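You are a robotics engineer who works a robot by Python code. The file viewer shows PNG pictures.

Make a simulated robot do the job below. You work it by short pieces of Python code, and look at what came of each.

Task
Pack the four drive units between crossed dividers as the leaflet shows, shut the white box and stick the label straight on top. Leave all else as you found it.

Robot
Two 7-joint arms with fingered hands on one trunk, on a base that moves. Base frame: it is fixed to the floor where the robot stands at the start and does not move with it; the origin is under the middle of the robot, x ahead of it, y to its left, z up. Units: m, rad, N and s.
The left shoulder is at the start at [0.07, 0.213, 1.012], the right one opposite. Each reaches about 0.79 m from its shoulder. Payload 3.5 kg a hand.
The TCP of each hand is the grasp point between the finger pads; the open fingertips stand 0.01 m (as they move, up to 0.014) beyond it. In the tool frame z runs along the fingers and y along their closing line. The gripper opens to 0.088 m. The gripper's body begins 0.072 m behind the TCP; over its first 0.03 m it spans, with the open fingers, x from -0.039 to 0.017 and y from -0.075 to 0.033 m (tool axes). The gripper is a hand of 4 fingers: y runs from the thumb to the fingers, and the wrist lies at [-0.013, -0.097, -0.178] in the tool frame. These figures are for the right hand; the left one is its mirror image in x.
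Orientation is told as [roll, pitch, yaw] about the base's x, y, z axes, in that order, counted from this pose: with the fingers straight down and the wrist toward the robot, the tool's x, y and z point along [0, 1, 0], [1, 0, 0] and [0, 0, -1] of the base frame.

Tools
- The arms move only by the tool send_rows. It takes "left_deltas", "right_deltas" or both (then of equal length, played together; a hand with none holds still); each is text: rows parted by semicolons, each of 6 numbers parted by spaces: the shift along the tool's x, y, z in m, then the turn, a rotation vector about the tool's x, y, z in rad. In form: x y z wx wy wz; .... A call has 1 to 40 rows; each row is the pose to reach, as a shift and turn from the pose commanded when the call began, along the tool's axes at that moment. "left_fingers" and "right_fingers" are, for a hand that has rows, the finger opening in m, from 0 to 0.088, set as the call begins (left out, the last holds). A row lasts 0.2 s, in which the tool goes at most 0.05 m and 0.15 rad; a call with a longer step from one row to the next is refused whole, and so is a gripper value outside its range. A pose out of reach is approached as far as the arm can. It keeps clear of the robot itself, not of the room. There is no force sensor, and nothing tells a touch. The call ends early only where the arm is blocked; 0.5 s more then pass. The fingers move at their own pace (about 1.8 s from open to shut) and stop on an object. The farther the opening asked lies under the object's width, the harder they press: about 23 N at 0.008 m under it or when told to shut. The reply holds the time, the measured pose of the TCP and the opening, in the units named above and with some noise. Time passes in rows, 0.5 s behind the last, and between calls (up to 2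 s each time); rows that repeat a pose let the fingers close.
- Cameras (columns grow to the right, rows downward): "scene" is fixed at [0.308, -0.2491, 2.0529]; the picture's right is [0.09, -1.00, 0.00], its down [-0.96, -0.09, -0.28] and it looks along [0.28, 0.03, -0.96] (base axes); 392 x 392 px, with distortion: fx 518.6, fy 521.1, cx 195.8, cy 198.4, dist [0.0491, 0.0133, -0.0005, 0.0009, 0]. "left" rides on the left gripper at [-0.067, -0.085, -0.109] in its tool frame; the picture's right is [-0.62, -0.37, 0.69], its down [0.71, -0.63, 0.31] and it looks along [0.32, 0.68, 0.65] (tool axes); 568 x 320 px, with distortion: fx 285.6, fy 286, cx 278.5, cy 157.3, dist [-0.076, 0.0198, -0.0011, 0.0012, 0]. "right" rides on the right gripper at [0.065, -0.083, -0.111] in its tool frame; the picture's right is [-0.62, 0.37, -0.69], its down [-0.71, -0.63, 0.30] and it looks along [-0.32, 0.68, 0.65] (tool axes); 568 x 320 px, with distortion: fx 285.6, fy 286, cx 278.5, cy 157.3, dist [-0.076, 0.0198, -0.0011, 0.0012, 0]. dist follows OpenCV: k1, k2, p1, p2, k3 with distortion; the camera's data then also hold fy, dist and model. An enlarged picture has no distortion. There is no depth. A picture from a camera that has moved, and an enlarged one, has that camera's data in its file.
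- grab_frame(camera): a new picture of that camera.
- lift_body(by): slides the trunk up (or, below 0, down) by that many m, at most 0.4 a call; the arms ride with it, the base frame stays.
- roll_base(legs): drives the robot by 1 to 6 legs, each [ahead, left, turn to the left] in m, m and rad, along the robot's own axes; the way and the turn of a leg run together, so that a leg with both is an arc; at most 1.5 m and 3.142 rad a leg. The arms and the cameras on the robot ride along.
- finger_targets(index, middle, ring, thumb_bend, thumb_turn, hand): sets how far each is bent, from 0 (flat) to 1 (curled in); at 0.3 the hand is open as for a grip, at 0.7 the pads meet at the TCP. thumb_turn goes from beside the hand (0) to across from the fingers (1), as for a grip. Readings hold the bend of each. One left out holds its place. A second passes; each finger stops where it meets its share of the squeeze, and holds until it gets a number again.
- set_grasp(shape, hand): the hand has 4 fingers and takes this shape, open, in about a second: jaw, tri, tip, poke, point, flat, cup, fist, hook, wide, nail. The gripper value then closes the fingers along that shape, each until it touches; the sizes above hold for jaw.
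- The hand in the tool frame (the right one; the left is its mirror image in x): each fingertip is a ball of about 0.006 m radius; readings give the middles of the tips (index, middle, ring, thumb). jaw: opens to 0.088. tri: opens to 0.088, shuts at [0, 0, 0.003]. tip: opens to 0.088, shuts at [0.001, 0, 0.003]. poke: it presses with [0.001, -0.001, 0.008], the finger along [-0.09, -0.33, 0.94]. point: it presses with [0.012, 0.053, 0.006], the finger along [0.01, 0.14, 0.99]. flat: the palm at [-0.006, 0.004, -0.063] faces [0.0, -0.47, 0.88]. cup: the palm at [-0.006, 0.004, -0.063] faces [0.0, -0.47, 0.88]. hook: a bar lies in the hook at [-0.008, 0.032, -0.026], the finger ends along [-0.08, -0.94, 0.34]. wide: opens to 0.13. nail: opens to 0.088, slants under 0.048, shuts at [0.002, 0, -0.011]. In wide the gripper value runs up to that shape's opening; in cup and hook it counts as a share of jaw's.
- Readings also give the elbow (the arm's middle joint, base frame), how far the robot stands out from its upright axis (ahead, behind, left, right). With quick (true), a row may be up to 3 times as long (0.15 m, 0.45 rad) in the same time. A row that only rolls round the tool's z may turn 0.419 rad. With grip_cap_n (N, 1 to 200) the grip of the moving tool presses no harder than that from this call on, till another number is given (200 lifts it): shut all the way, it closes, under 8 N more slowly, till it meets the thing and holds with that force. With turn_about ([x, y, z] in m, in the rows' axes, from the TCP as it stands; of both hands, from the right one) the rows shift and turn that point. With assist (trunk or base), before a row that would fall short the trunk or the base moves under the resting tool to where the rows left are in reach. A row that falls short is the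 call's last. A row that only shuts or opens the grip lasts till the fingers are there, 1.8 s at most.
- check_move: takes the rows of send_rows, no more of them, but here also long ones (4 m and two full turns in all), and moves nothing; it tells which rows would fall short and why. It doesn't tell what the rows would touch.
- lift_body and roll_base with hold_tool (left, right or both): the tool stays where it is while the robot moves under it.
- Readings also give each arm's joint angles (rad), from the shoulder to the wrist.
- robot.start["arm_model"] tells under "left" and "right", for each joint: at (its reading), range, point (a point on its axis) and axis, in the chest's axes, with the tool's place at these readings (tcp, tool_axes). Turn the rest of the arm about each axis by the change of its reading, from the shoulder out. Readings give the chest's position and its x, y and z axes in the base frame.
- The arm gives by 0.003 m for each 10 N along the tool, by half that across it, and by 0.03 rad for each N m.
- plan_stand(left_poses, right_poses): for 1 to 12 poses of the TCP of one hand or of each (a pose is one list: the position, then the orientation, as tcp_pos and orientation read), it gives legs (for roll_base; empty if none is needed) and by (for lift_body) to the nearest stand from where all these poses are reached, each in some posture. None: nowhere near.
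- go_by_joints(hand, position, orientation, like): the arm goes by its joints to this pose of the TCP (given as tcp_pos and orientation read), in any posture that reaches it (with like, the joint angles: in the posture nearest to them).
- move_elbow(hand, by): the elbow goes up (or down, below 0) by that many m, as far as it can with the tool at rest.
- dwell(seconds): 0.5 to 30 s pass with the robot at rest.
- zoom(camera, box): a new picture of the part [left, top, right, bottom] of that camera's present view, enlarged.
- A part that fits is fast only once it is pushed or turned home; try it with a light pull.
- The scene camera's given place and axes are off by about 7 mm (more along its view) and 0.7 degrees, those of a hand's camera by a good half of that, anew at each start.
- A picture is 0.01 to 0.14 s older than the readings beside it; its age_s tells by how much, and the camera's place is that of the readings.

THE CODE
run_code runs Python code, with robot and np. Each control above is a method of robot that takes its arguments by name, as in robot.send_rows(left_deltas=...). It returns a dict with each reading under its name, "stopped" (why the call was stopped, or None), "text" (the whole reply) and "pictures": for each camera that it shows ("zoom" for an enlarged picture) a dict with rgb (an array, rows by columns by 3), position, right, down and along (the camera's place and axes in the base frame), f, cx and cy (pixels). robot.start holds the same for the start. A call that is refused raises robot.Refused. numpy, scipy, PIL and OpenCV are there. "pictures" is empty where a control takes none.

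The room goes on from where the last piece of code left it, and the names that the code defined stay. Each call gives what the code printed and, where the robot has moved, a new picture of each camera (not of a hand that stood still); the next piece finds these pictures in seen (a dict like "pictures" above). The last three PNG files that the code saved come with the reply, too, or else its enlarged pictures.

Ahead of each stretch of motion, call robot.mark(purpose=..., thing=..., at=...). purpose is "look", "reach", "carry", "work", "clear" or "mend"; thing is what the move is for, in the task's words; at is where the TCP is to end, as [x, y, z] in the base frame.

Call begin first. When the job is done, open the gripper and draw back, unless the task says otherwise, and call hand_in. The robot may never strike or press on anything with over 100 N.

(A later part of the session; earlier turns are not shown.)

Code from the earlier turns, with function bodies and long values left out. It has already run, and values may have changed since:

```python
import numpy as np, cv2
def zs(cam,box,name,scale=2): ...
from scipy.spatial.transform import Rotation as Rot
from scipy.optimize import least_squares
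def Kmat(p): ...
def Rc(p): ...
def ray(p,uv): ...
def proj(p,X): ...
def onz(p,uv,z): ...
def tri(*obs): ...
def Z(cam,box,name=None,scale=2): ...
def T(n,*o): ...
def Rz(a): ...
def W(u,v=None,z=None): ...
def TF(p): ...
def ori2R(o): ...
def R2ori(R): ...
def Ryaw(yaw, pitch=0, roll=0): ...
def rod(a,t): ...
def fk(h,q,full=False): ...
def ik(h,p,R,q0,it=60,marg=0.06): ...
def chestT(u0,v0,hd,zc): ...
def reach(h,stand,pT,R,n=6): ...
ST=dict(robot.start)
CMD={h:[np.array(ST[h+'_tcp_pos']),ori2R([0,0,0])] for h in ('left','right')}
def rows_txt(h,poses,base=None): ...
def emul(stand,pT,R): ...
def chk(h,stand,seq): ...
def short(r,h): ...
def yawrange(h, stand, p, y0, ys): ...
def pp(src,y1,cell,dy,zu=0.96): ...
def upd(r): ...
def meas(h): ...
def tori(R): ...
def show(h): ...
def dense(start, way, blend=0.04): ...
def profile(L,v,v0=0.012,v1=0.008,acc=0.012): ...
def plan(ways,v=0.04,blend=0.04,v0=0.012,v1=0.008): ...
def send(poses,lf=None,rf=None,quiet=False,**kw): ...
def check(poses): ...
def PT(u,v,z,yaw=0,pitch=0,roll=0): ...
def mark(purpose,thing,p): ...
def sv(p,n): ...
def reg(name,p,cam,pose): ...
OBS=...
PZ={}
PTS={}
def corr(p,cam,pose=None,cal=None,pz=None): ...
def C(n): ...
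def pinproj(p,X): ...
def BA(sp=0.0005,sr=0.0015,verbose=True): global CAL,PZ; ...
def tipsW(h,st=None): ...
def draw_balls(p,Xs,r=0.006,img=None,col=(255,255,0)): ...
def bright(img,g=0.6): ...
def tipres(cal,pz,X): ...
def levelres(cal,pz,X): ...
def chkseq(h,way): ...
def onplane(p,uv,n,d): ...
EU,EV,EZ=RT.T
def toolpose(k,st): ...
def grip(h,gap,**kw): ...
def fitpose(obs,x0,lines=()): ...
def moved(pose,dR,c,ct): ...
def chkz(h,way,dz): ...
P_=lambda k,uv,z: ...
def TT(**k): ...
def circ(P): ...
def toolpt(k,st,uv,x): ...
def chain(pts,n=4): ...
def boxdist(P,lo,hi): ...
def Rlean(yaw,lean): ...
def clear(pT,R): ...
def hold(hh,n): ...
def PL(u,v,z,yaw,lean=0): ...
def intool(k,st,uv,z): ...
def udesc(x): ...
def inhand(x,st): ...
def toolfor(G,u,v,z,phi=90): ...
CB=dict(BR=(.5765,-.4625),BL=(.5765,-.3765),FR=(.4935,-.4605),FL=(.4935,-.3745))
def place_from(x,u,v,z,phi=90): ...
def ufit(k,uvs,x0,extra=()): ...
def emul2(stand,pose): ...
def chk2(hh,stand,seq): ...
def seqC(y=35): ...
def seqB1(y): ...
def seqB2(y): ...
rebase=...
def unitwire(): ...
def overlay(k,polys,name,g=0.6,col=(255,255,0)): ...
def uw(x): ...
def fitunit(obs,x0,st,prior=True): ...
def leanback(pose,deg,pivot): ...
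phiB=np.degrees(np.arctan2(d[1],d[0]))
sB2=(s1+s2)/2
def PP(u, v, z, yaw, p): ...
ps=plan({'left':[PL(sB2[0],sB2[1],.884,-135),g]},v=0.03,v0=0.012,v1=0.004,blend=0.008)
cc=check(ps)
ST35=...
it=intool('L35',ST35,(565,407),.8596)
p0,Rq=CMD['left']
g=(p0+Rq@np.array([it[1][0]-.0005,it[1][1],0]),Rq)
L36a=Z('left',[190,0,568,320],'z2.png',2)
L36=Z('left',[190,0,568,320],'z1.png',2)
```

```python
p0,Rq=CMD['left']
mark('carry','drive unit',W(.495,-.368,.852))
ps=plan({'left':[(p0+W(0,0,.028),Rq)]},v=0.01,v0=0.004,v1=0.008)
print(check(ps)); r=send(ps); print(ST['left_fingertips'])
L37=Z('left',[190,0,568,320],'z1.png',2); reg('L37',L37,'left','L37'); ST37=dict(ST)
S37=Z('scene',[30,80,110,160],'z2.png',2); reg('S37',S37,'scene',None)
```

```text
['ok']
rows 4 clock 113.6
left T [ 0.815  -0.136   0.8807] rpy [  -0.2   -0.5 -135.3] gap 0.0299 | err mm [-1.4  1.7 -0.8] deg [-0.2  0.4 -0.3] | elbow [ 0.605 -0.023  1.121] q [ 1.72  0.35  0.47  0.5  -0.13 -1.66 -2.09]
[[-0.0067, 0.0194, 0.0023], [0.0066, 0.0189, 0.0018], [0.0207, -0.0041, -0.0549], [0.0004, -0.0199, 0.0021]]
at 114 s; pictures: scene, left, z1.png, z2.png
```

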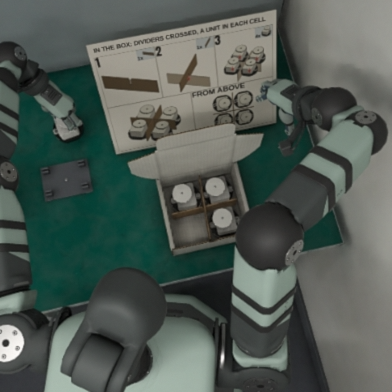

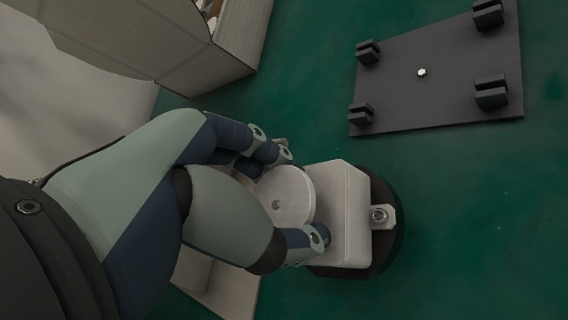

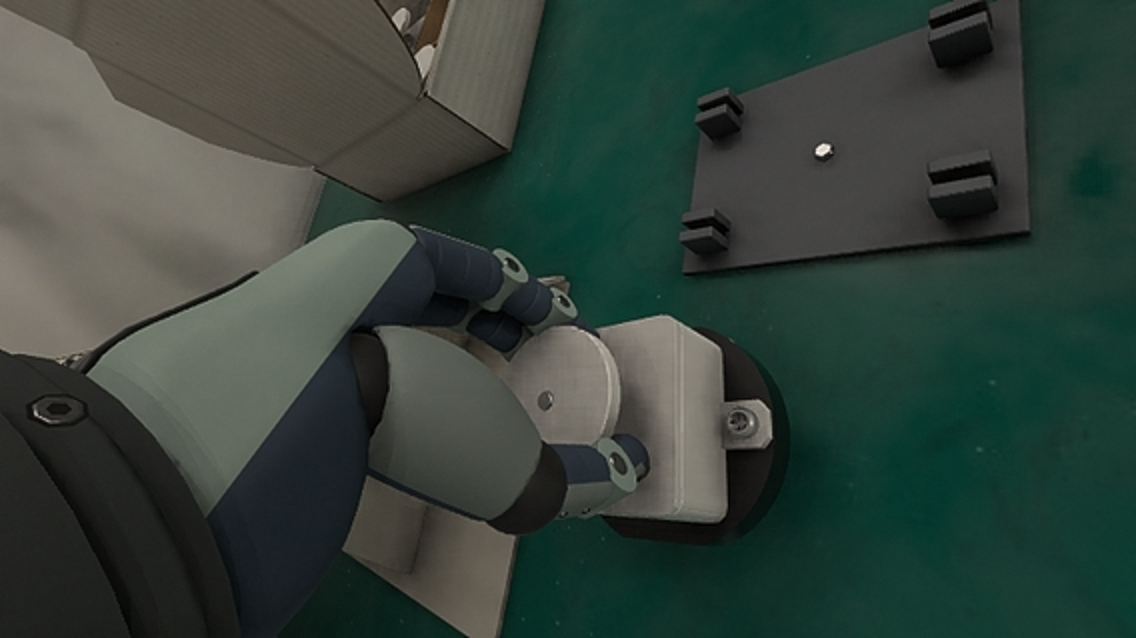

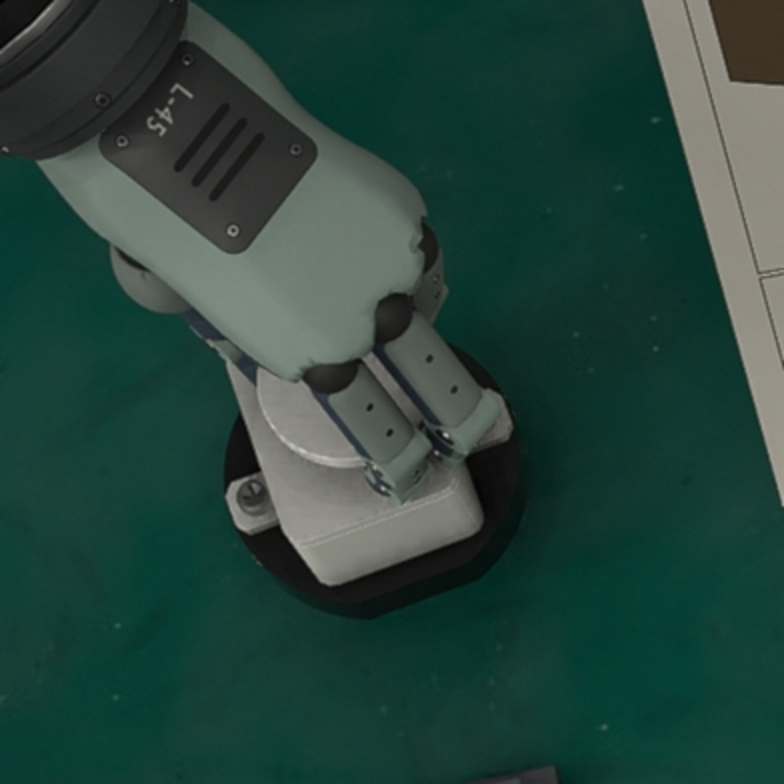

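```python
f35=[((565,407),.8596),((759,425),.8157),((686,320),.837),((702,521),.837),((739,350),.807),((745,521),.807),((790,413),.811),((793,443),.811)]
RB_=Rz(np.radians(phiB)); oB=P_('L35',(565,407),.8596)-RB_@[.008,0,.0624]
UMB=np.array([RB_.T@(P_('L35',uv,z)-oB) for uv,z in f35]); print(UMB)
f37=[(545,400),(739,421),(668,317),(680,514),(720,349),(724,518),(770,411),(772,441)]
xu=fitunit([('L37',m,uv) for m,uv in zip(UMB,f37)],np.r_[oB+[0,0,.03],0,0,np.radians(phiB)],ST37)
G=inhand(xu,ST37); print(G[0])
CB['FL']=(.494,-.3745)
tg=toolfor(G,*CB['FL'],.802); print(TF(tg[0]),tori(tg[1]),clear(TF(tg[0]),tg[1]))
cur=TF([*ST['robot x, y, heading'][:2],0]); dT=np.array([.03,-.295,0])-cur; print(dT)
w1=toolfor(G,.78,-.135,.875,-50); w2=toolfor(G,.70,-.175,.89,50)
ps=plan({'left':[w1,w2]},v=0.032,v0=0.01,v1=0.006,blend=0.03); print(check(ps),len(ps['left']))
print('after roll',TF(w2[0])+dT)
print('right held',chk2('right',(.03,-.295,-17.3,1.10),[tuple(CMD['right'])]))
```

```text
[[ 0.008   0.      0.0624]
 [-0.0292  0.0002  0.0185]
 [-0.0184 -0.0284  0.0398]
 [-0.0217  0.0279  0.0398]
 [-0.0204 -0.0267  0.0098]
 [-0.0191  0.0266  0.0098]
 [-0.0366 -0.0037  0.0138]
 [-0.0367  0.005   0.0138]]
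res [ 0.4  0.2 -0.1  0.6  0.1 -0.6  0.5  0.9  0.1 -0.  -0.2  0.5 -0.4 -0.4  0.1 -0.6  1.7 -0.5]
base [ 0.8174 -0.1335  0.8291] up [-0.0284  0.0281  0.9992] tilt 2.3 phi -80.4 shaft [ 0.817  -0.1396  0.8917]
[ 0.0001 -0.0039  0.0516]
[ 0.4956 -0.3707  0.8536] [-2.4623 -0.4826 35.1655] (np.float64(0.001293461136316773), 'left')
[-0.1463 -0.084   0.    ]
['ok'] 24
after roll [ 0.5573 -0.2571  0.9416]
right held ok
at 114 s; pictures: scene
```

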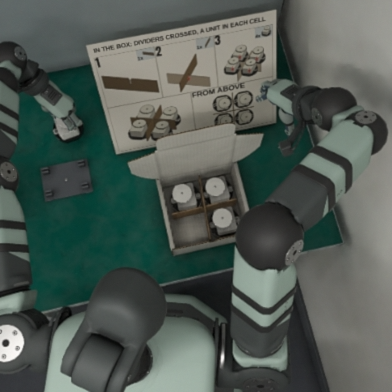

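```python
w1=toolfor(G,.78,-.13,.875,-50); w2=toolfor(G,.70,-.15,.89,50)
ps=plan({'left':[w1,w2]},v=0.032,v0=0.01,v1=0.006,blend=0.03); cc=check(ps); print(cc)
if cc==['ok']:
    mark('carry','drive unit',tg[0])
    r=send(ps); print(ST['left_fingertips'])
    if 0.026<ST['left_finger_gap']<0.034:
        hd=ST['robot x, y, heading'][2]; leg=Rz(hd).T@W(dT)
        before={hh:meas(hh) for hh in CMD}
        r=upd(robot.roll_base(legs=[[float(leg[0]),float(leg[1]),0.0]],hold_tool='right')); print(r['stopped'],ST['robot x, y, heading'],TF([*ST['robot x, y, heading'][:2],0]))
        rebase(before)
        L38=Z('left',[190,0,568,320],'z1.png',2); reg('L38',L38,'left','L38'); ST38=dict(ST)
```

```text
['ok']
rows 24 clock 119.6
left T [ 0.701  -0.1475  0.9439] rpy [-2.6 -0.4 -5.1] gap 0.0296 | err mm [-2.6  0.7  2.3] deg [-0.2  0.1 -0.3] | elbow [0.508 0.071 1.295] q [2.53 0.61 0.64 2.21 0.91 0.21 0.04]
[[-0.0067, 0.0194, 0.0023], [0.0067, 0.0189, 0.0028], [0.0207, -0.0041, -0.0549], [0.0004, -0.0199, 0.0021]]
None [0.1161, -0.2673, 0.004] [ 0.0294 -0.2899  0.    ]
left T [ 0.5549 -0.2312  0.9439] rpy [-2.7 -0.4 -5.2] gap 0.0288 | err mm [-2.6  0.7  2.3] deg [-0.2  0.1 -0.3] | elbow [ 0.36  -0.012  1.295] q [2.53 0.62 0.64 2.22 0.91 0.21 0.04]
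right T [ 0.6147 -0.5817  1.1107] rpy [-0.1  0.2 20.8] gap 0.0873 | err mm [ 1.3  1.  -1. ] deg [-0.2  0.2 -0.1] | elbow [ 0.261 -0.568  1.283] q [ 2.33 -0.1  -0.33  0.81 -1.01 -0.67  0.25]
at 124 s; pictures: scene, left, z1.png
```

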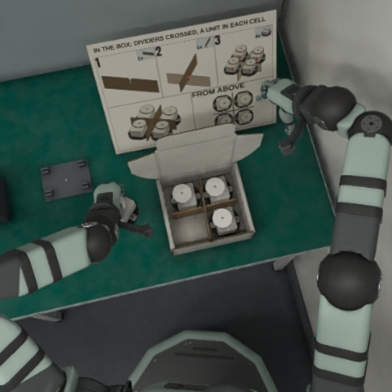

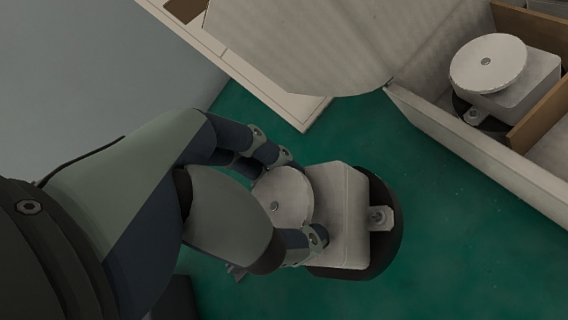

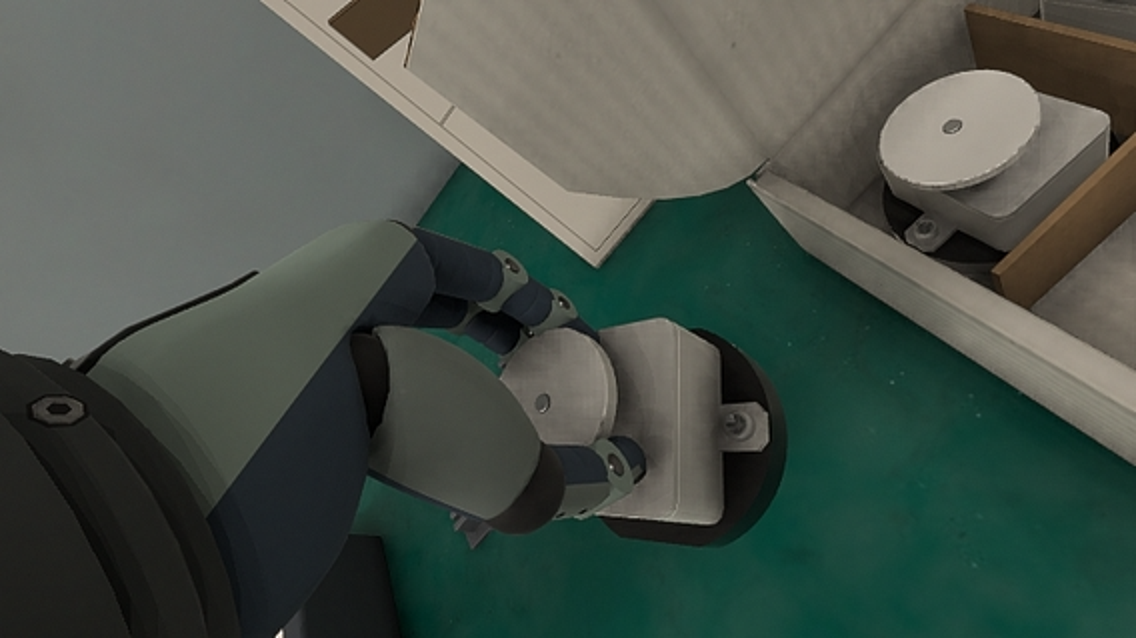

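```python
def joints(hh):
    p,R,pts_,ax=fk(hh,np.array(ST[hh+'_joint angles']),True); Rch=np.array(ST['chest axes']).T; return TF(np.array(ST['chest position'])+pts_@Rch.T)
print(joints('right').round(3))
xu=fitunit([('L38',m,uv) for m,uv in zip(UMB,[(542,404),(737,424),(666,319),(677,515),(718,351),(721,519),(768,413),(769,443)])],np.r_[.553,-.235,.892,0,0,np.radians(50)],ST38)
G=inhand(xu,ST38); err=meas('left')[0]-CMD['left'][0]
w3=toolfor(G,.496,-.372,.890,90); w4=toolfor(G,.495,-.3735,.880,90)
w3=(w3[0]-err*[1,1,0],w3[1]); w4=(w4[0]-err*[1,1,0],w4[1])
ps=plan({'left':[w3,w4]},v=0.028,v0=0.01,v1=0.004,blend=0.01); cc=check(ps); print(cc,[round(clear(TF(w[0]),w[1])[0]*1e3) for w in ps['left']])
if cc==['ok']:
    r=send(ps); print(ST['left_fingertips'])
    L39=Z('left',[190,0,568,320],'z1.png',2); reg('L39',L39,'left','L39'); ST39=dict(ST)
    S39=Z('scene',[140,140,275,275],'z2.png',2); reg('S39',S39,'scene',None)
    R39=Z('right',[0,0,250,220],'z3.png',2); reg('R39',R39,'right','R39')
```

```text
[[ 0.056 -0.452  1.102]
 [ 0.036 -0.516  1.102]
 [ 0.099 -0.527  1.163]
 [ 0.264 -0.567  1.284]
 [ 0.466 -0.66   1.309]
 [ 0.526 -0.625  1.29 ]
 [ 0.557 -0.614  1.246]]
res [ 0.2 -0.6 -0.4  0.2 -0.2 -0.9  0.9  2.9 -0.3 -0.7 -0.1  1.3 -0.6 -0.3  0.5 -0.3  2.1  0.6]
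base [ 0.5527 -0.2305  0.891 ] up [-0.0147  0.005   0.9999] tilt 0.9 phi 49.5 shaft [ 0.557  -0.2241  0.9535]
['ok'] [28, 26, 26, 31, 40, 50, 60, 62, 61, 55]
rows 10 clock 126.9
left T [ 0.4987 -0.3732  0.935 ] rpy [-2.6  0.9 35. ] gap 0.028 | err mm [-1.8 -0.1  2.2] deg [-0.4  0.2 -0.2] | elbow [ 0.339 -0.241  1.297] q [ 2.38 -0.16  0.89  1.82  1.23 -0.32  1.07]
[[-0.0067, 0.0194, 0.0023], [0.0073, 0.0179, 0.0024], [0.0207, -0.0041, -0.0549], [0.0, -0.0191, 0.002]]
at 127 s; pictures: scene, left, z1.png, z2.png, z3.png
```

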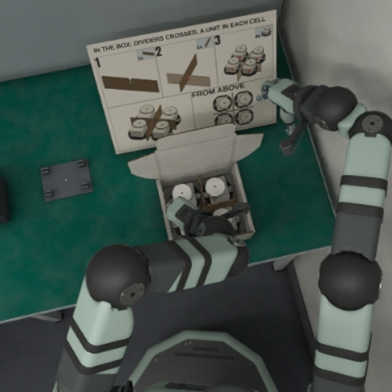

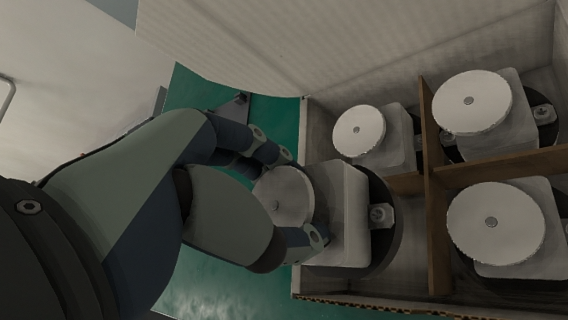

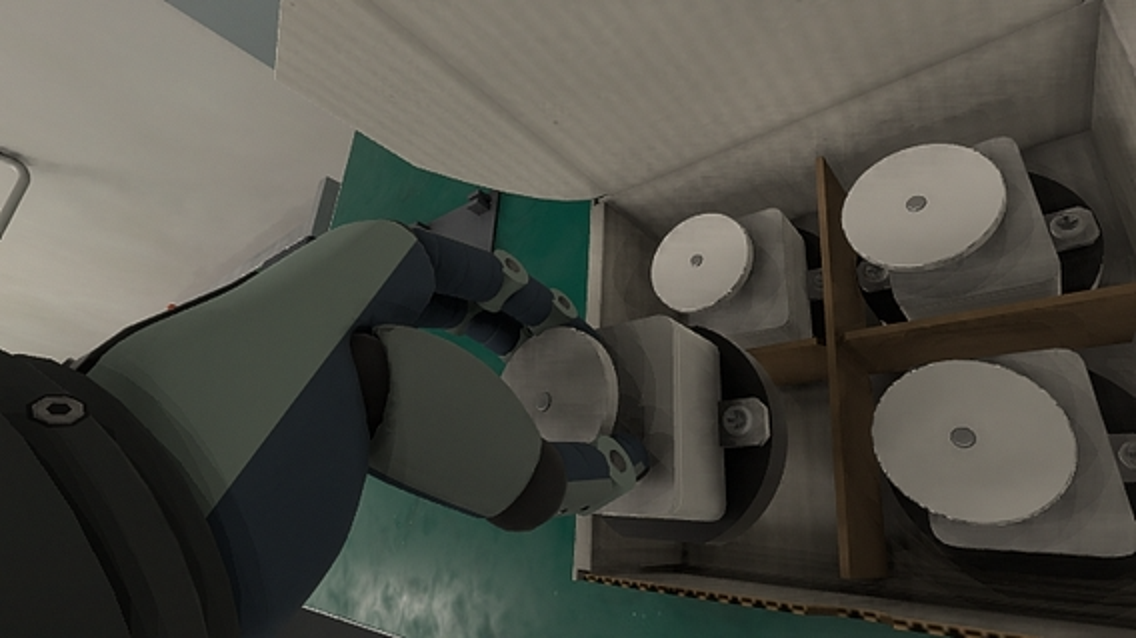

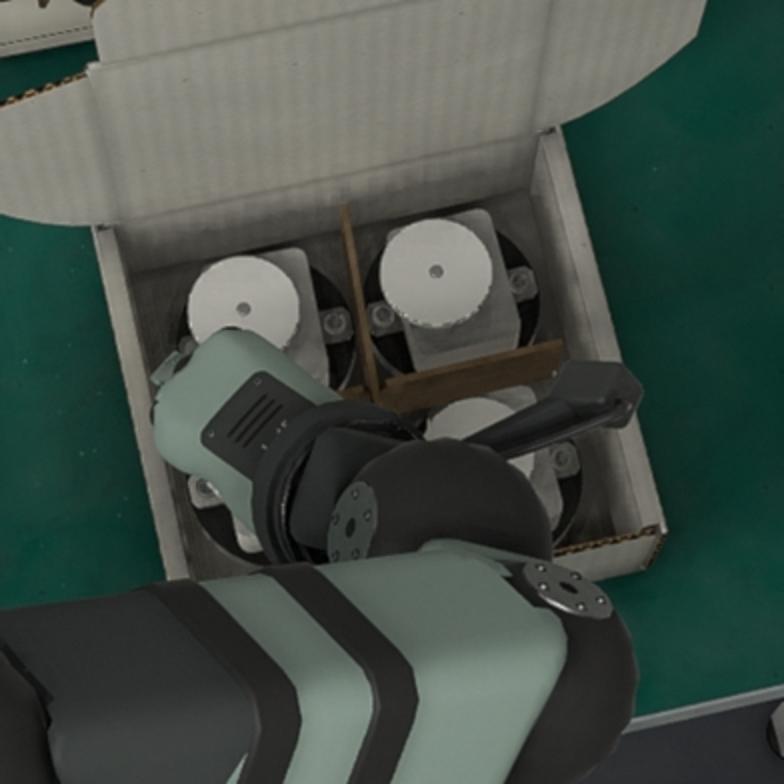

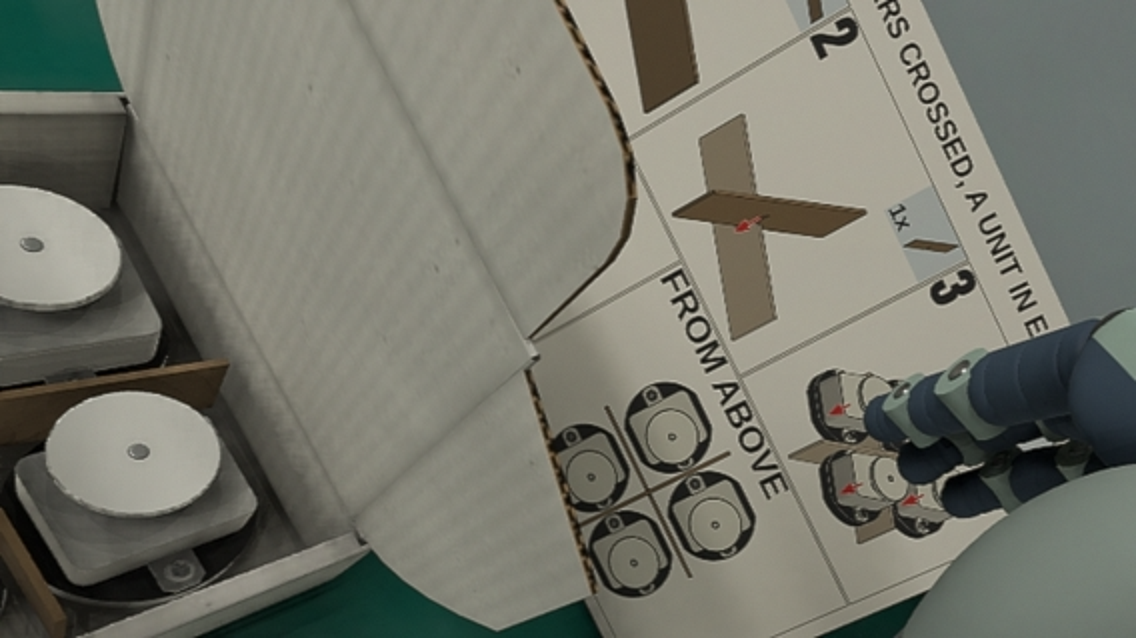

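```python
OBS['sA2'].update(L39=(916,203),R39=(138,451)); OBS['sD2']['L39']=(962,436); OBS['sC2']=dict(S39=(243,309),L39=(696,260),R39=(31,243)); OBS['bBLt'].update(L39=(591,200),R39=(124,93)); OBS['bFLt']['L39']=(574,579)
OBS['lidR']['R39']=(539,357);OBS['wRt']['R39']=(595,596);OBS['bBRt']['R39']=(370,547)
sd=BA(sp=0.001,sr=0.003,verbose=False); print(PZ['L39']*1e3)
obs=[('L39',m,uv) for m,uv in zip(UMB,[(543,402),(738,422),(666,318),(678,513),(719,350),(722,517),(769,411),(770,441)])]+[('S39',(.0304,0,.0183),(204,489))]
xu=fitunit(obs,[.494,-.374,.882,0,0,np.pi/2],ST39,prior=False)
print('d2 near',P_('L39',(843,577),.852),'cross',P_('L39',(830,340),.852))
a=place_from(xu,.4935,-.373,.874); b=place_from(xu,.4935,-.373,.82); c_=place_from(xu,.494,-.3785,.807); d_=place_from(xu,.494,-.378,.8005)
print(TF(d_[0]),tori(d_[1]),clear(TF(d_[0]),d_[1]))
```

```text
[-1.0089 -0.1988 -0.708  -0.1659 -1.1886 -0.5906]
res [ 1.8 -0.3 -1.   0.1  0.2  0.1 -0.3  0.8  0.3 -0.2  0.2  0.2 -1.4 -0.2 -0.4 -0.7  1.7  0. ]
base [ 0.4981 -0.3742  0.879 ] up [0.0097 0.0363 0.9993] tilt 2.2 phi 89.5 shaft [ 0.4988 -0.3639  0.9411]
d2 near [ 0.457  -0.4143  0.852 ] cross [ 0.5352 -0.42    0.852 ]
[ 0.4959 -0.3788  0.8544] [-1.1058 -1.1871 35.7973] (np.float64(0.004097876252572168), 'front')
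at 127 s; pictures: none, as the robot has not moved
```

```python
xm=xu.copy(); xm[:3]=[.4965,-.375,.8805]; Rm=Rot.from_rotvec(xu[3:]); 
up=Rm.as_matrix()[:,2]; ax=np.cross(up,[0,0,1]); xm[3:]=(Rot.from_rotvec(ax*0.5)*Rm).as_rotvec()
a=place_from(xm,.493,-.373,.874); b=place_from(xm,.493,-.3735,.818); c_=place_from(xm,.4935,-.379,.808); d_=place_from(xm,.4935,-.3785,.8015)
ps=plan({'left':[a,b,c_,d_]},v=0.011,v0=0.005,v1=0.003,blend=0.003); cc=check(ps);print(cc)
if cc==['ok']:
    r=send(ps); print(ST['left_fingertips'])
    L40=Z('left',[190,0,568,320],'z1.png',2); reg('L40',L40,'left','L40'); ST40=dict(ST)
    S40=Z('scene',[140,140,275,275],'z2.png',2); reg('S40',S40,'scene',None)
```

```text
['ok']
rows 8 clock 128.9
left T [ 0.4957 -0.3782  0.8554] rpy [-1.8  0.  35.6] gap 0.028 | err mm [-1.5 -0.7  1.5] deg [-0.2  0.3 -0.2] | elbow [ 0.36  -0.279  1.249] q [ 2.19 -0.27  0.8   1.78  1.19 -0.2   1.19]
[[-0.0083, 0.0196, 0.0027], [0.0075, 0.0187, 0.0031], [0.0207, -0.0041, -0.0549], [0.0, -0.0191, 0.002]]
at 129 s; pictures: scene, left, z1.png, z2.png
```

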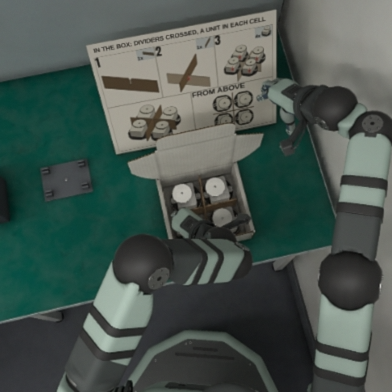

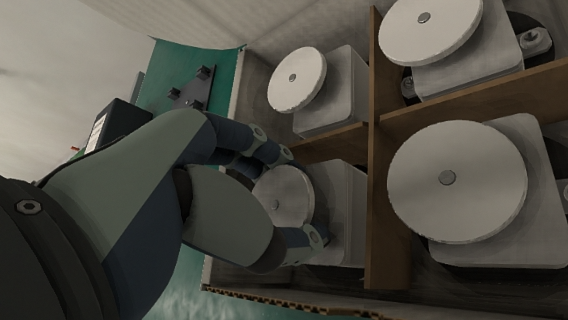

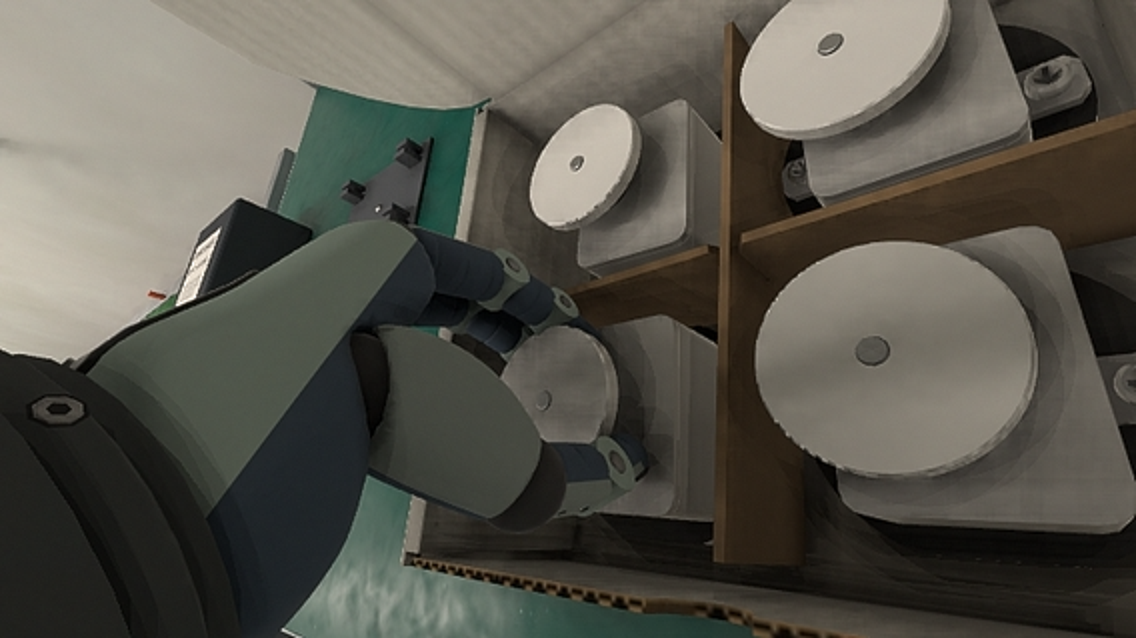

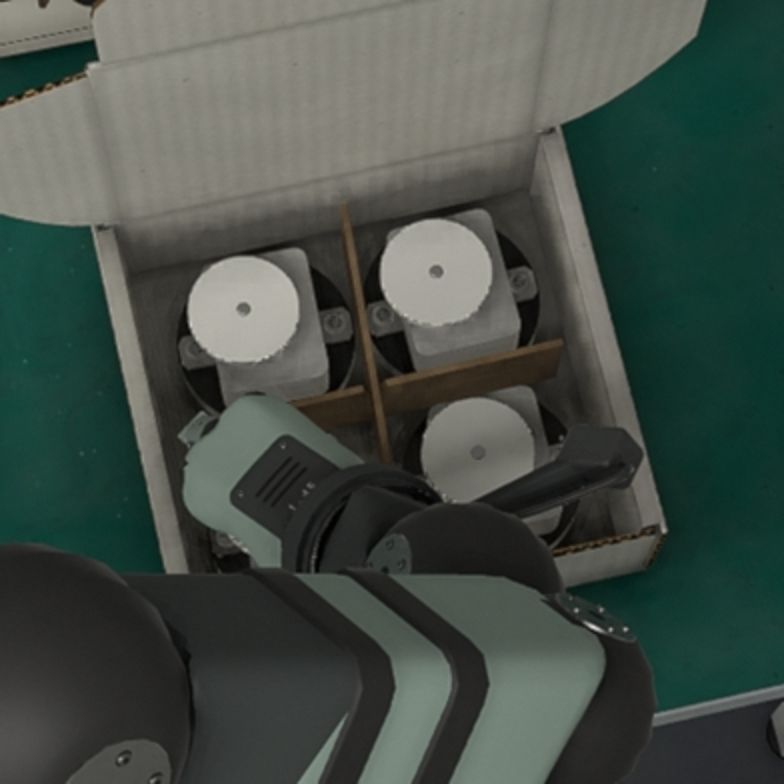

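```python
p0,Rq=CMD['left']
mark('clear','drive unit',p0+[0,0,.1])
r=send({'left':[(p0+W(0,0,dz),Rq) for dz in(-.0015,.001,.005)]},lf=0.041,quiet=True)
r=send({'left':[(p0+W(0,0,dz),Rq) for dz in(.008,.013,.022)]},lf=0.051)
before={hh:meas(hh) for hh in CMD}
r=upd(robot.lift_body(by=0.07,hold_tool='right')); print(r['stopped']); rebase(before)
L41=Z('left',[190,0,568,320],'z1.png',2); reg('L41',L41,'left','L41'); ST41=dict(ST)
```

```text
rows 3 clock 131.0
left T [ 0.4956 -0.3772  0.8792] rpy [-1.8  0.  35.6] gap 0.0495 | err mm [-1.7  0.2  3.3] deg [-0.2  0.3 -0.2] | elbow [ 0.354 -0.266  1.263] q [ 2.25 -0.25  0.83  1.79  1.21 -0.24  1.16]
None
left T [ 0.494  -0.378   0.9488] rpy [-1.8  0.  35.6] gap 0.0495 | err mm [-1.7  0.2  3.3] deg [-0.2  0.3 -0.2] | elbow [ 0.352 -0.268  1.333] q [ 2.25 -0.25  0.83  1.79  1.2  -0.24  1.16]
right T [ 0.615  -0.5812  1.1108] rpy [ 0.   0.1 20.8] gap 0.0873 | err mm [ 1.2  1.1 -0.3] deg [-0.   0.1 -0.1] | elbow [ 0.271 -0.543  1.347] q [ 2.3  -0.2  -0.44  1.04 -0.97 -0.42  0.13]
at 133 s; pictures: scene, left, z1.png
```

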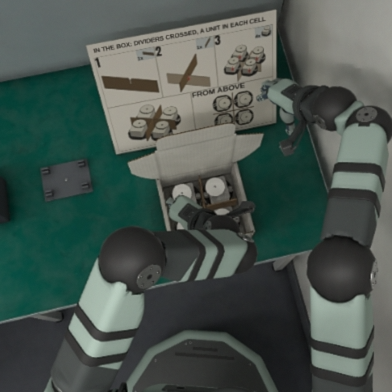

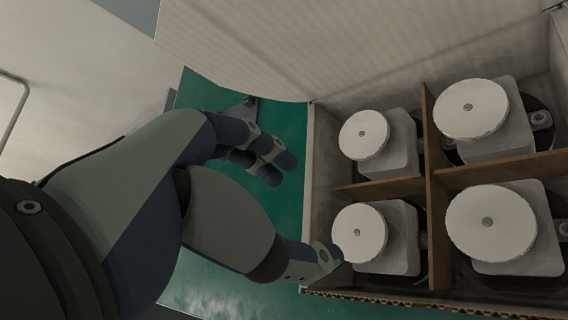

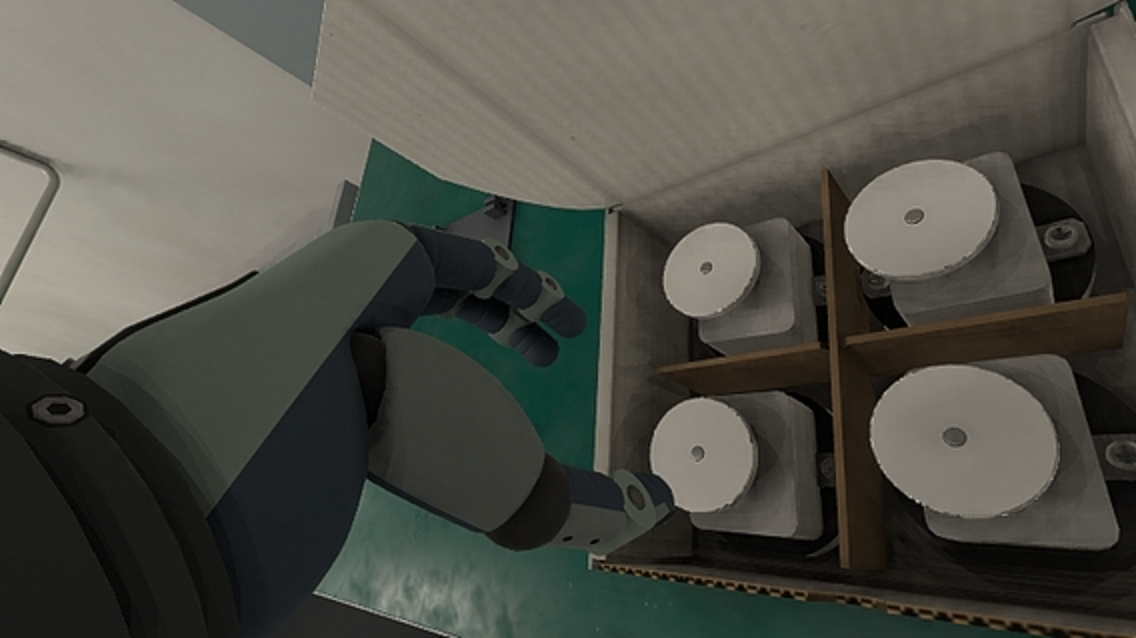

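```python
print('B in box',P_('L41',(697,452),.8645),'A',P_('L41',(913,216),.8645),TF(PTS['sA2']),'D',P_('L41',(954,436),.8645),'C',P_('L41',(706,268),.8645))
FL_=np.array([.6225,-.3332]); FR_=np.array([.6225,-.5053])
def fork(side,phi,yaw,gap,z=1.001,dM=.042,off=0.0,F=None):
    # side +1: left wing, -1: right wing (mirror image); yaw is given for the left wing
    f=np.radians(phi); y=np.radians(yaw); e=np.array([-np.sin(f),side*np.cos(f)]); n=np.array([np.cos(f),side*np.sin(f)]); yh=np.array([np.cos(y),side*np.sin(y)])
    F=(FL_ if side>0 else FR_) if F is None else F
    M=F+dM*e+(.0075+.007*abs(np.sin(f-y))+off)*n; t=M-(gap/2+.0065)*yh
    return PL(t[0],t[1],z,side*yaw)
st=fork(1,0,22,.026,off=.008)
ps=plan({'left':[PL(.545,-.325,1.04,28),(st[0]+[0,0,.055],st[1]),st]},v=0.032,v0=0.012,v1=0.005,blend=0.015)
arc=[fork(1,f,22+f*.3,.026) for f in range(0,101,10)]
print(chkseq('left',ps['left']+arc)); print([TF(p).round(3) for p,R in ps['left']])
cc=check(ps)
if cc==['ok']:
    mark('reach','left wing of the lid',st[0]); r=send(ps,lf=0.026); print(ST['left_fingertips'])
    L42=Z('left',[190,0,568,320],'z1.png',2); reg('L42',L42,'left','L42'); ST42=dict(ST)
    S42=Z('scene',[115,105,275,265],'z2.png',2); reg('S42',S42,'scene',None)
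```

```text
B in box [ 0.4931 -0.3684  0.8645] A [ 0.5727 -0.4544  0.8645] [ 0.5749 -0.4547  0.8633] D [ 0.4955 -0.4534  0.8645] C [ 0.5744 -0.375   0.8645]
ok
[array([ 0.501, -0.373,  0.955]), array([ 0.509, -0.364,  0.971]), array([ 0.522, -0.35 ,  0.995]), array([ 0.535, -0.336,  1.02 ]), array([ 0.552, -0.323,  1.041]), array([ 0.58 , -0.313,  1.047]), array([ 0.61 , -0.303,  1.053]), array([ 0.623, -0.299,  1.04 ]), array([ 0.623, -0.299,  1.018]), array([ 0.623, -0.299,  1.006]), array([ 0.623, -0.299,  1.001])]
rows 11 clock 135.3
left T [ 0.6229 -0.2971  1.0053] rpy [-0.2  0.3 21.8] gap 0.0251 | err mm [0.3 1.4 4.3] deg [-0.3  0.2 -0.2] | elbow [ 0.381 -0.174  1.361] q [ 2.34  0.07  0.59  1.68  0.98 -0.14  0.51]
[[-0.006, 0.0186, 0.0032], [0.0076, 0.0193, 0.0038], [0.0205, -0.0064, -0.0465], [0.0001, -0.0205, 0.0028]]
at 135 s; pictures: scene, left, z1.png, z2.png
```

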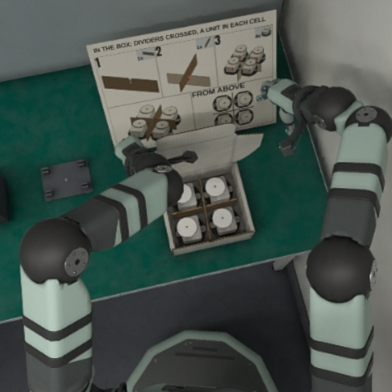

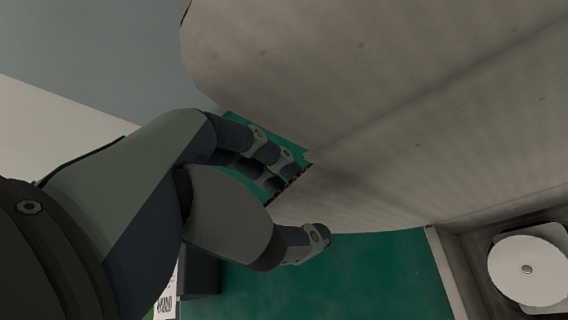

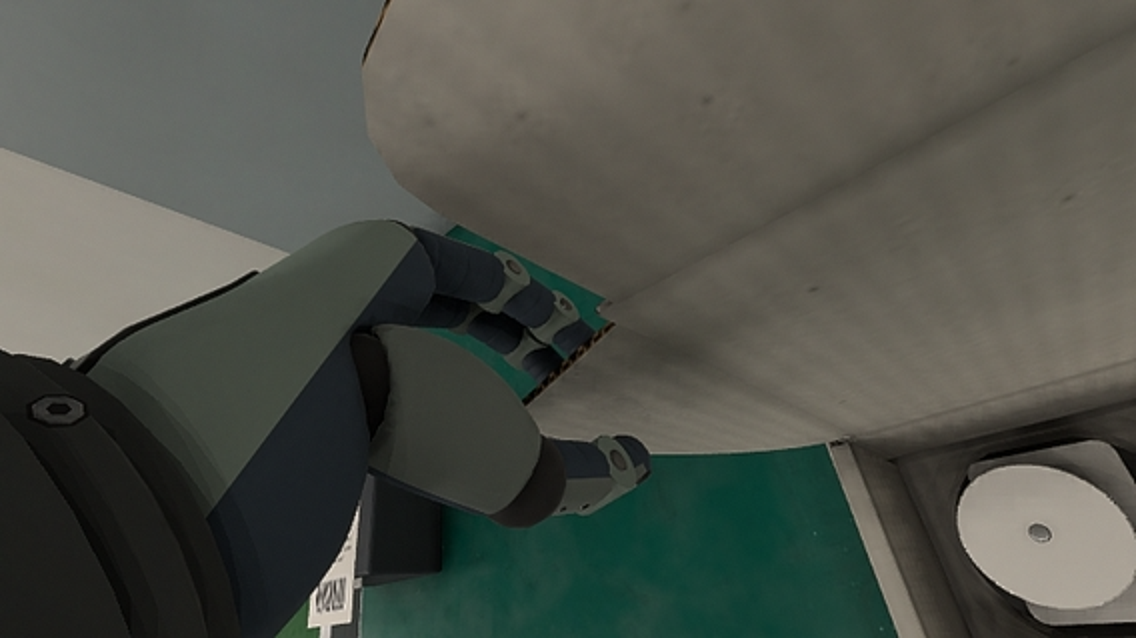

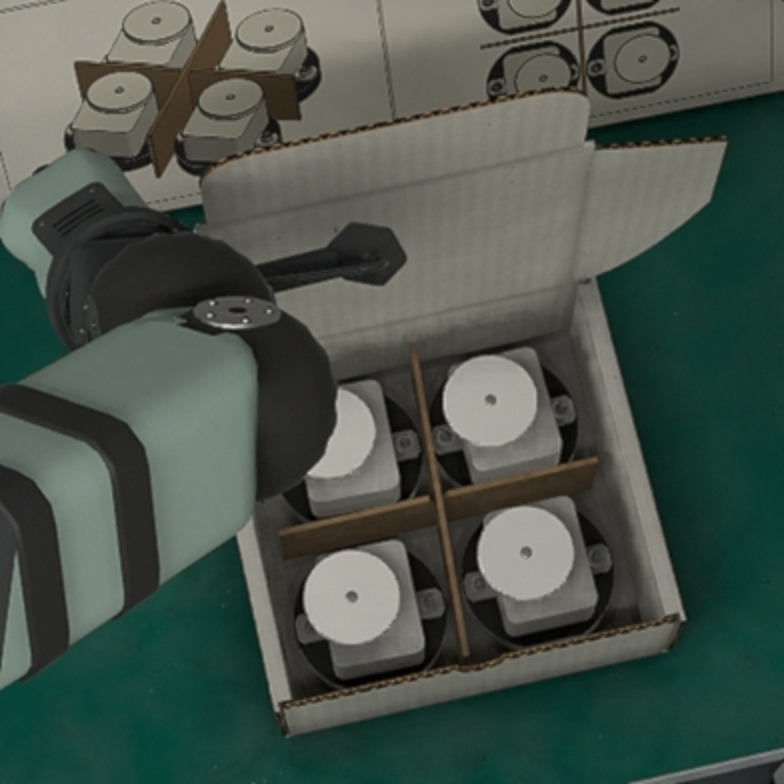

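```python
arc=[fork(1,f,22+f*.3,.026,z=.998) for f in (0,8,18,28,38,48,58)]
mark('work','left wing of the lid',fork(1,100,52,.04)[0])
r=send({'left':arc}); print(ST['left_fingertips'])
L43=Z('left',[190,0,568,320],'z1.png',2); reg('L43',L43,'left','L43'); ST43=dict(ST)
S43=Z('scene',[115,105,275,265],'z2.png',2); reg('S43',S43,'scene',None)
R43=Z('right',[0,0,250,220],'z3.png',2); reg('R43',R43,'right','R43')
```

```text
rows 7 clock 137.1
left T [ 0.5746 -0.3152  1.0023] rpy [-0.2  0.1 39.2] gap 0.0259 | err mm [-2.4 -0.1  4.3] deg [-0.2 -0.1 -0.2] | elbow [ 0.37  -0.214  1.356] q [ 2.32 -0.06  0.7   1.67  1.2  -0.3   0.85]
[[-0.006, 0.0186, 0.0032], [0.0079, 0.0193, 0.003], [0.0205, -0.0064, -0.0465], [0.0001, -0.0205, 0.0028]]
at 137 s; pictures: scene, left, z1.png, z2.png, z3.png
```

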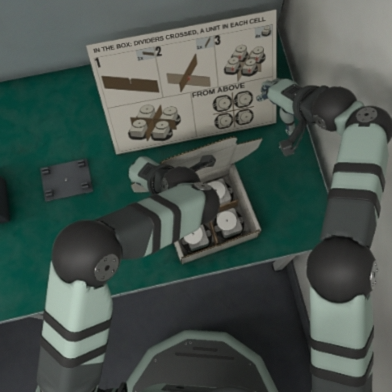

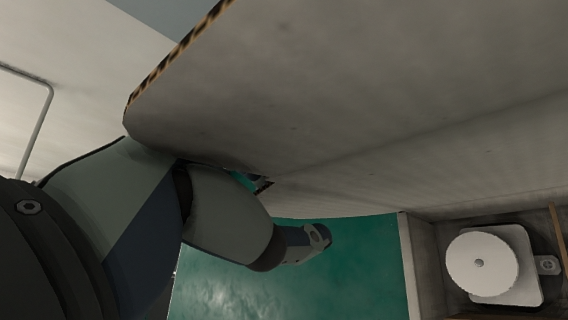

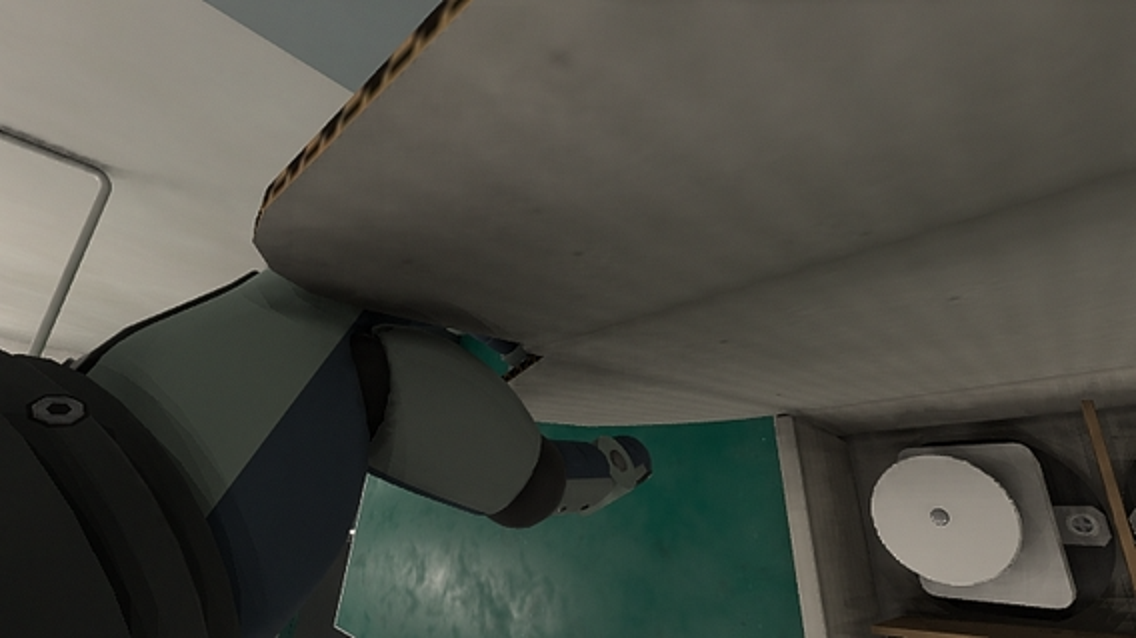

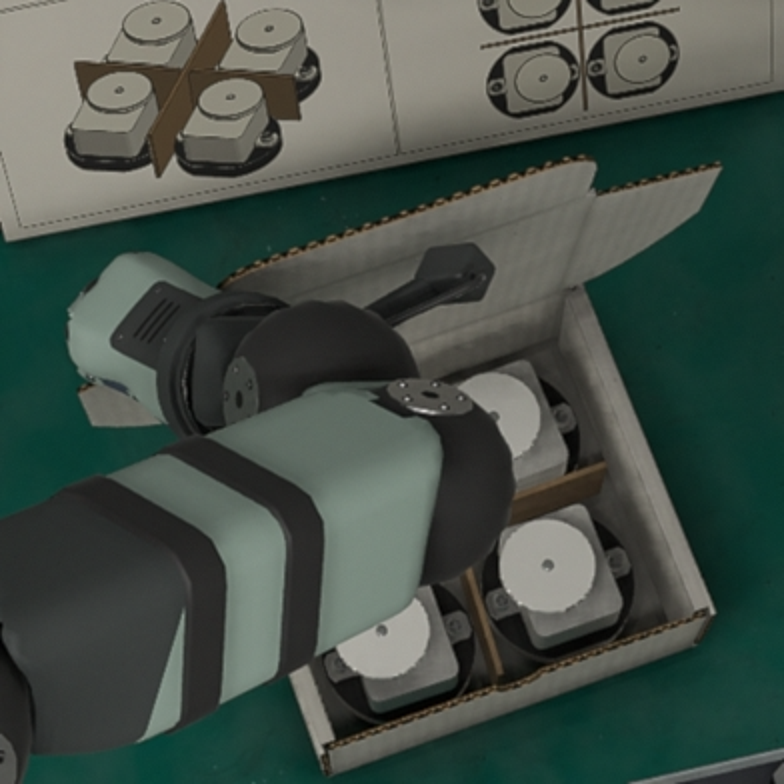

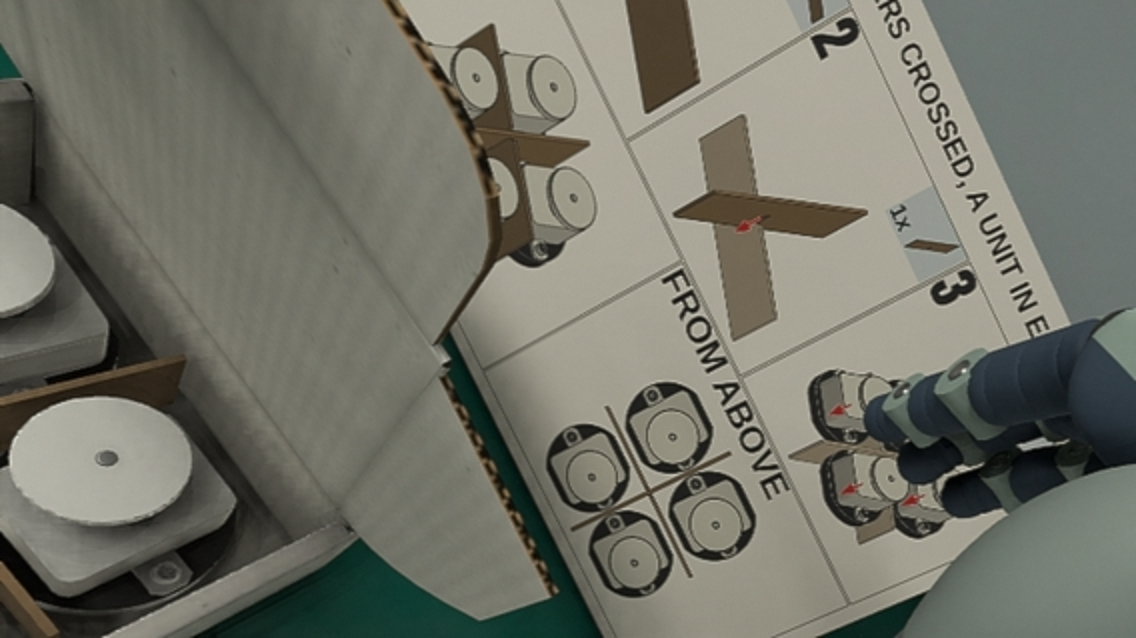

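```python
HZ=.872
def bp(kind,x,*a):
    # x: u,v,yaw of the hinge's middle; lid, left wing, right wing, tuck angles (deg)
    u,v,yaw,th,fl,fr,ft=x; th=np.radians(th); S=np.array([-np.sin(th),0,np.cos(th)]); N=np.array([-np.cos(th),0,-np.sin(th)]); Y=np.array([0,1.,0])
    if kind=='b': P=np.array(a,float)
    elif kind=='lid': P=a[0]*S+a[1]*Y
    elif kind=='wL': f=np.radians(fl); P=a[0]*S+.086*Y+a[1]*(np.cos(f)*Y+np.sin(f)*N)
    elif kind=='wR': f=np.radians(fr); P=a[0]*S-.086*Y+a[1]*(-np.cos(f)*Y+np.sin(f)*N)
    elif kind=='t': f=np.radians(ft); P=.170*S+a[1]*Y+a[0]*(np.cos(f)*S+np.sin(f)*N)
    return np.array([u,v,HZ])+Rz(np.radians(yaw))@P
BM=dict(FRt=('b',-.1765,-.0982,0),FLt=('b',-.1762,.0982,0),BRt=('b',0,-.0985,0),BLt=('b',0,.0985,0),FRb=('b',-.1758,-.0975,-.074),FLb=('b',-.1758,.0975,-.074),
  lidR=('lid',.170,-.086),lidL=('lid',.170,.086),wLt=('wL',.141,.062),wLc=('wL',.0735,.062),wRt=('wR',.141,.062),wRc=('wR',.0735,.062))
TL=.04
def fitbox(obs,x0,lines=(),fix={}):
    x0=np.array(x0,float)
    def res(x):
        o=[(pinproj(C(k),W(bp(BM[n][0],x,*BM[n][1:])))-uv)/1.5 for k,n,uv in obs]
        for k,m1,m2,uv in lines:
            a=pinproj(C(k),W(bp(m1[0],x,*m1[1:])));b=pinproj(C(k),W(bp(m2[0],x,*m2[1:]))); d=(b-a)/np.linalg.norm(b-a); e=np.array(uv)-a; o.append([(d[0]*e[1]-d[1]*e[0])/1.5])
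        o.append((x-x0)/np.array([.1,.1,50,60,60,60,60])); o.append([(x[i]-v_)/.01 for i,v_ in fix.items()])
        return np.concatenate(o)
    s=least_squares(res,x0,loss='soft_l1',f_scale=2,x_scale=[1e-3,1e-3,1,1,1,1,1]); print('res',(res(s.x)[:-7-len(fix)]*1.5).round(0)); x=s.x
    print('hinge %.4f %.4f yaw %.1f | lid %.1f wL %.1f wR %.1f tuck %.1f'%tuple(x)); return x
WING=[(.003,0),(.009,.013),(.025,.032),(.046,.049),(.0735,.062),(.141,.062),(.161,0)]
def boxwire(x):
    B=lambda *a:W(bp(a[0],x,*a[1:]))
    L=[[B('b',a,b,z) for a,b in[(0,-.0985),(-.1765,-.0985),(-.1765,.0985),(0,.0985),(0,-.0985)]] for z in(0,-.074)]
    L.append([B('lid',a,b) for a,b in[(0,-.086),(.17,-.086),(.17,.086),(0,.086)]])
    for w in('wL','wR'): L.append([B(w,a,b) for a,b in WING])
    L.append([B('t',a,b) for a,b in[(0,-.084),(TL-.015,-.084),(TL,-.069),(TL,.069),(TL-.015,.084),(0,.084)]])
    return [np.array(l) for l in L]
xb0=fitbox([('S_box','FRt',(1027,856)),('S_box','FLt',(414,994)),('S_box','BRt',(893,343)),('S_box','BLt',(300,470)),('S_box','lidR',(889,141)),('S_box','lidL',(294,266)),('S_box','wLt',(95,352)),('S_box','wLc',(123,430)),('S_box','wRt',(1089,137)),('S_box','wRc',(1064,230))],[.623,-.419,0,0,0,0,0])
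print('tuck length',TF(onplane(C('S_box'),(600,108),EU,.6228))[2]-HZ-.170, TF(onplane(C('R39'),(580,45),EU,.6228))[2]-HZ-.170)
xb=fitbox([('S43','FRt',(713,614)),('S43','FRb',(697,643)),('S43','FLt',(321,748)),('S43','FLb',(334,773)),('S43','BRt',(580,284)),('S43','wRt',(720,165)),('S43','wRc',(701,209)),('S43','wLt',(78,388)),('S43','wLc',(92,425)),
  ('R43','BRt',(357,537)),('R43','lidR',(449,366)),('R43','wRt',(556,595)),('R43','wRc',(480,620)),('L43','BLt',(775,416))],xb0,[('S43',('t',TL,-.06),('t',TL,.06),(400,212)),('R43',('t',TL,-.06),('t',TL,.06),(430,58))])
overlay('S43',boxwire(xb),'z1.png',g=.8); overlay('R43',boxwire(xb),'z2.png',g=.8); overlay('L43',boxwire(xb),'z3.png',g=.7)
```

```text
res [-0.  2.  0. -0. -1. -1.  1. -0.  0. -1.  1. -0. -2.  0. -0.  0.  1.  2.  0. -3.]
hinge 0.6227 -0.4196 yaw -0.2 | lid -0.3 wL 1.1 wR 0.8 tuck 0.0
tuck length 0.06637580898865528 0.06464585837114736
res [  3.  -2.   1.   2.   2.   4.  -5.   3.   3.  -3.   2.  -3.  -2.  -3.   1.   1.   2.  -3.  -2.  -2.   0.  -5.  -3.   1.   1.   0.  -2.  -5. -22.
   3.]
hinge 0.6099 -0.4146 yaw 6.8 | lid 5.5 wL 4.3 wR 0.5 tuck -23.3
at 137 s; pictures: z1.png, z2.png, z3.png
```

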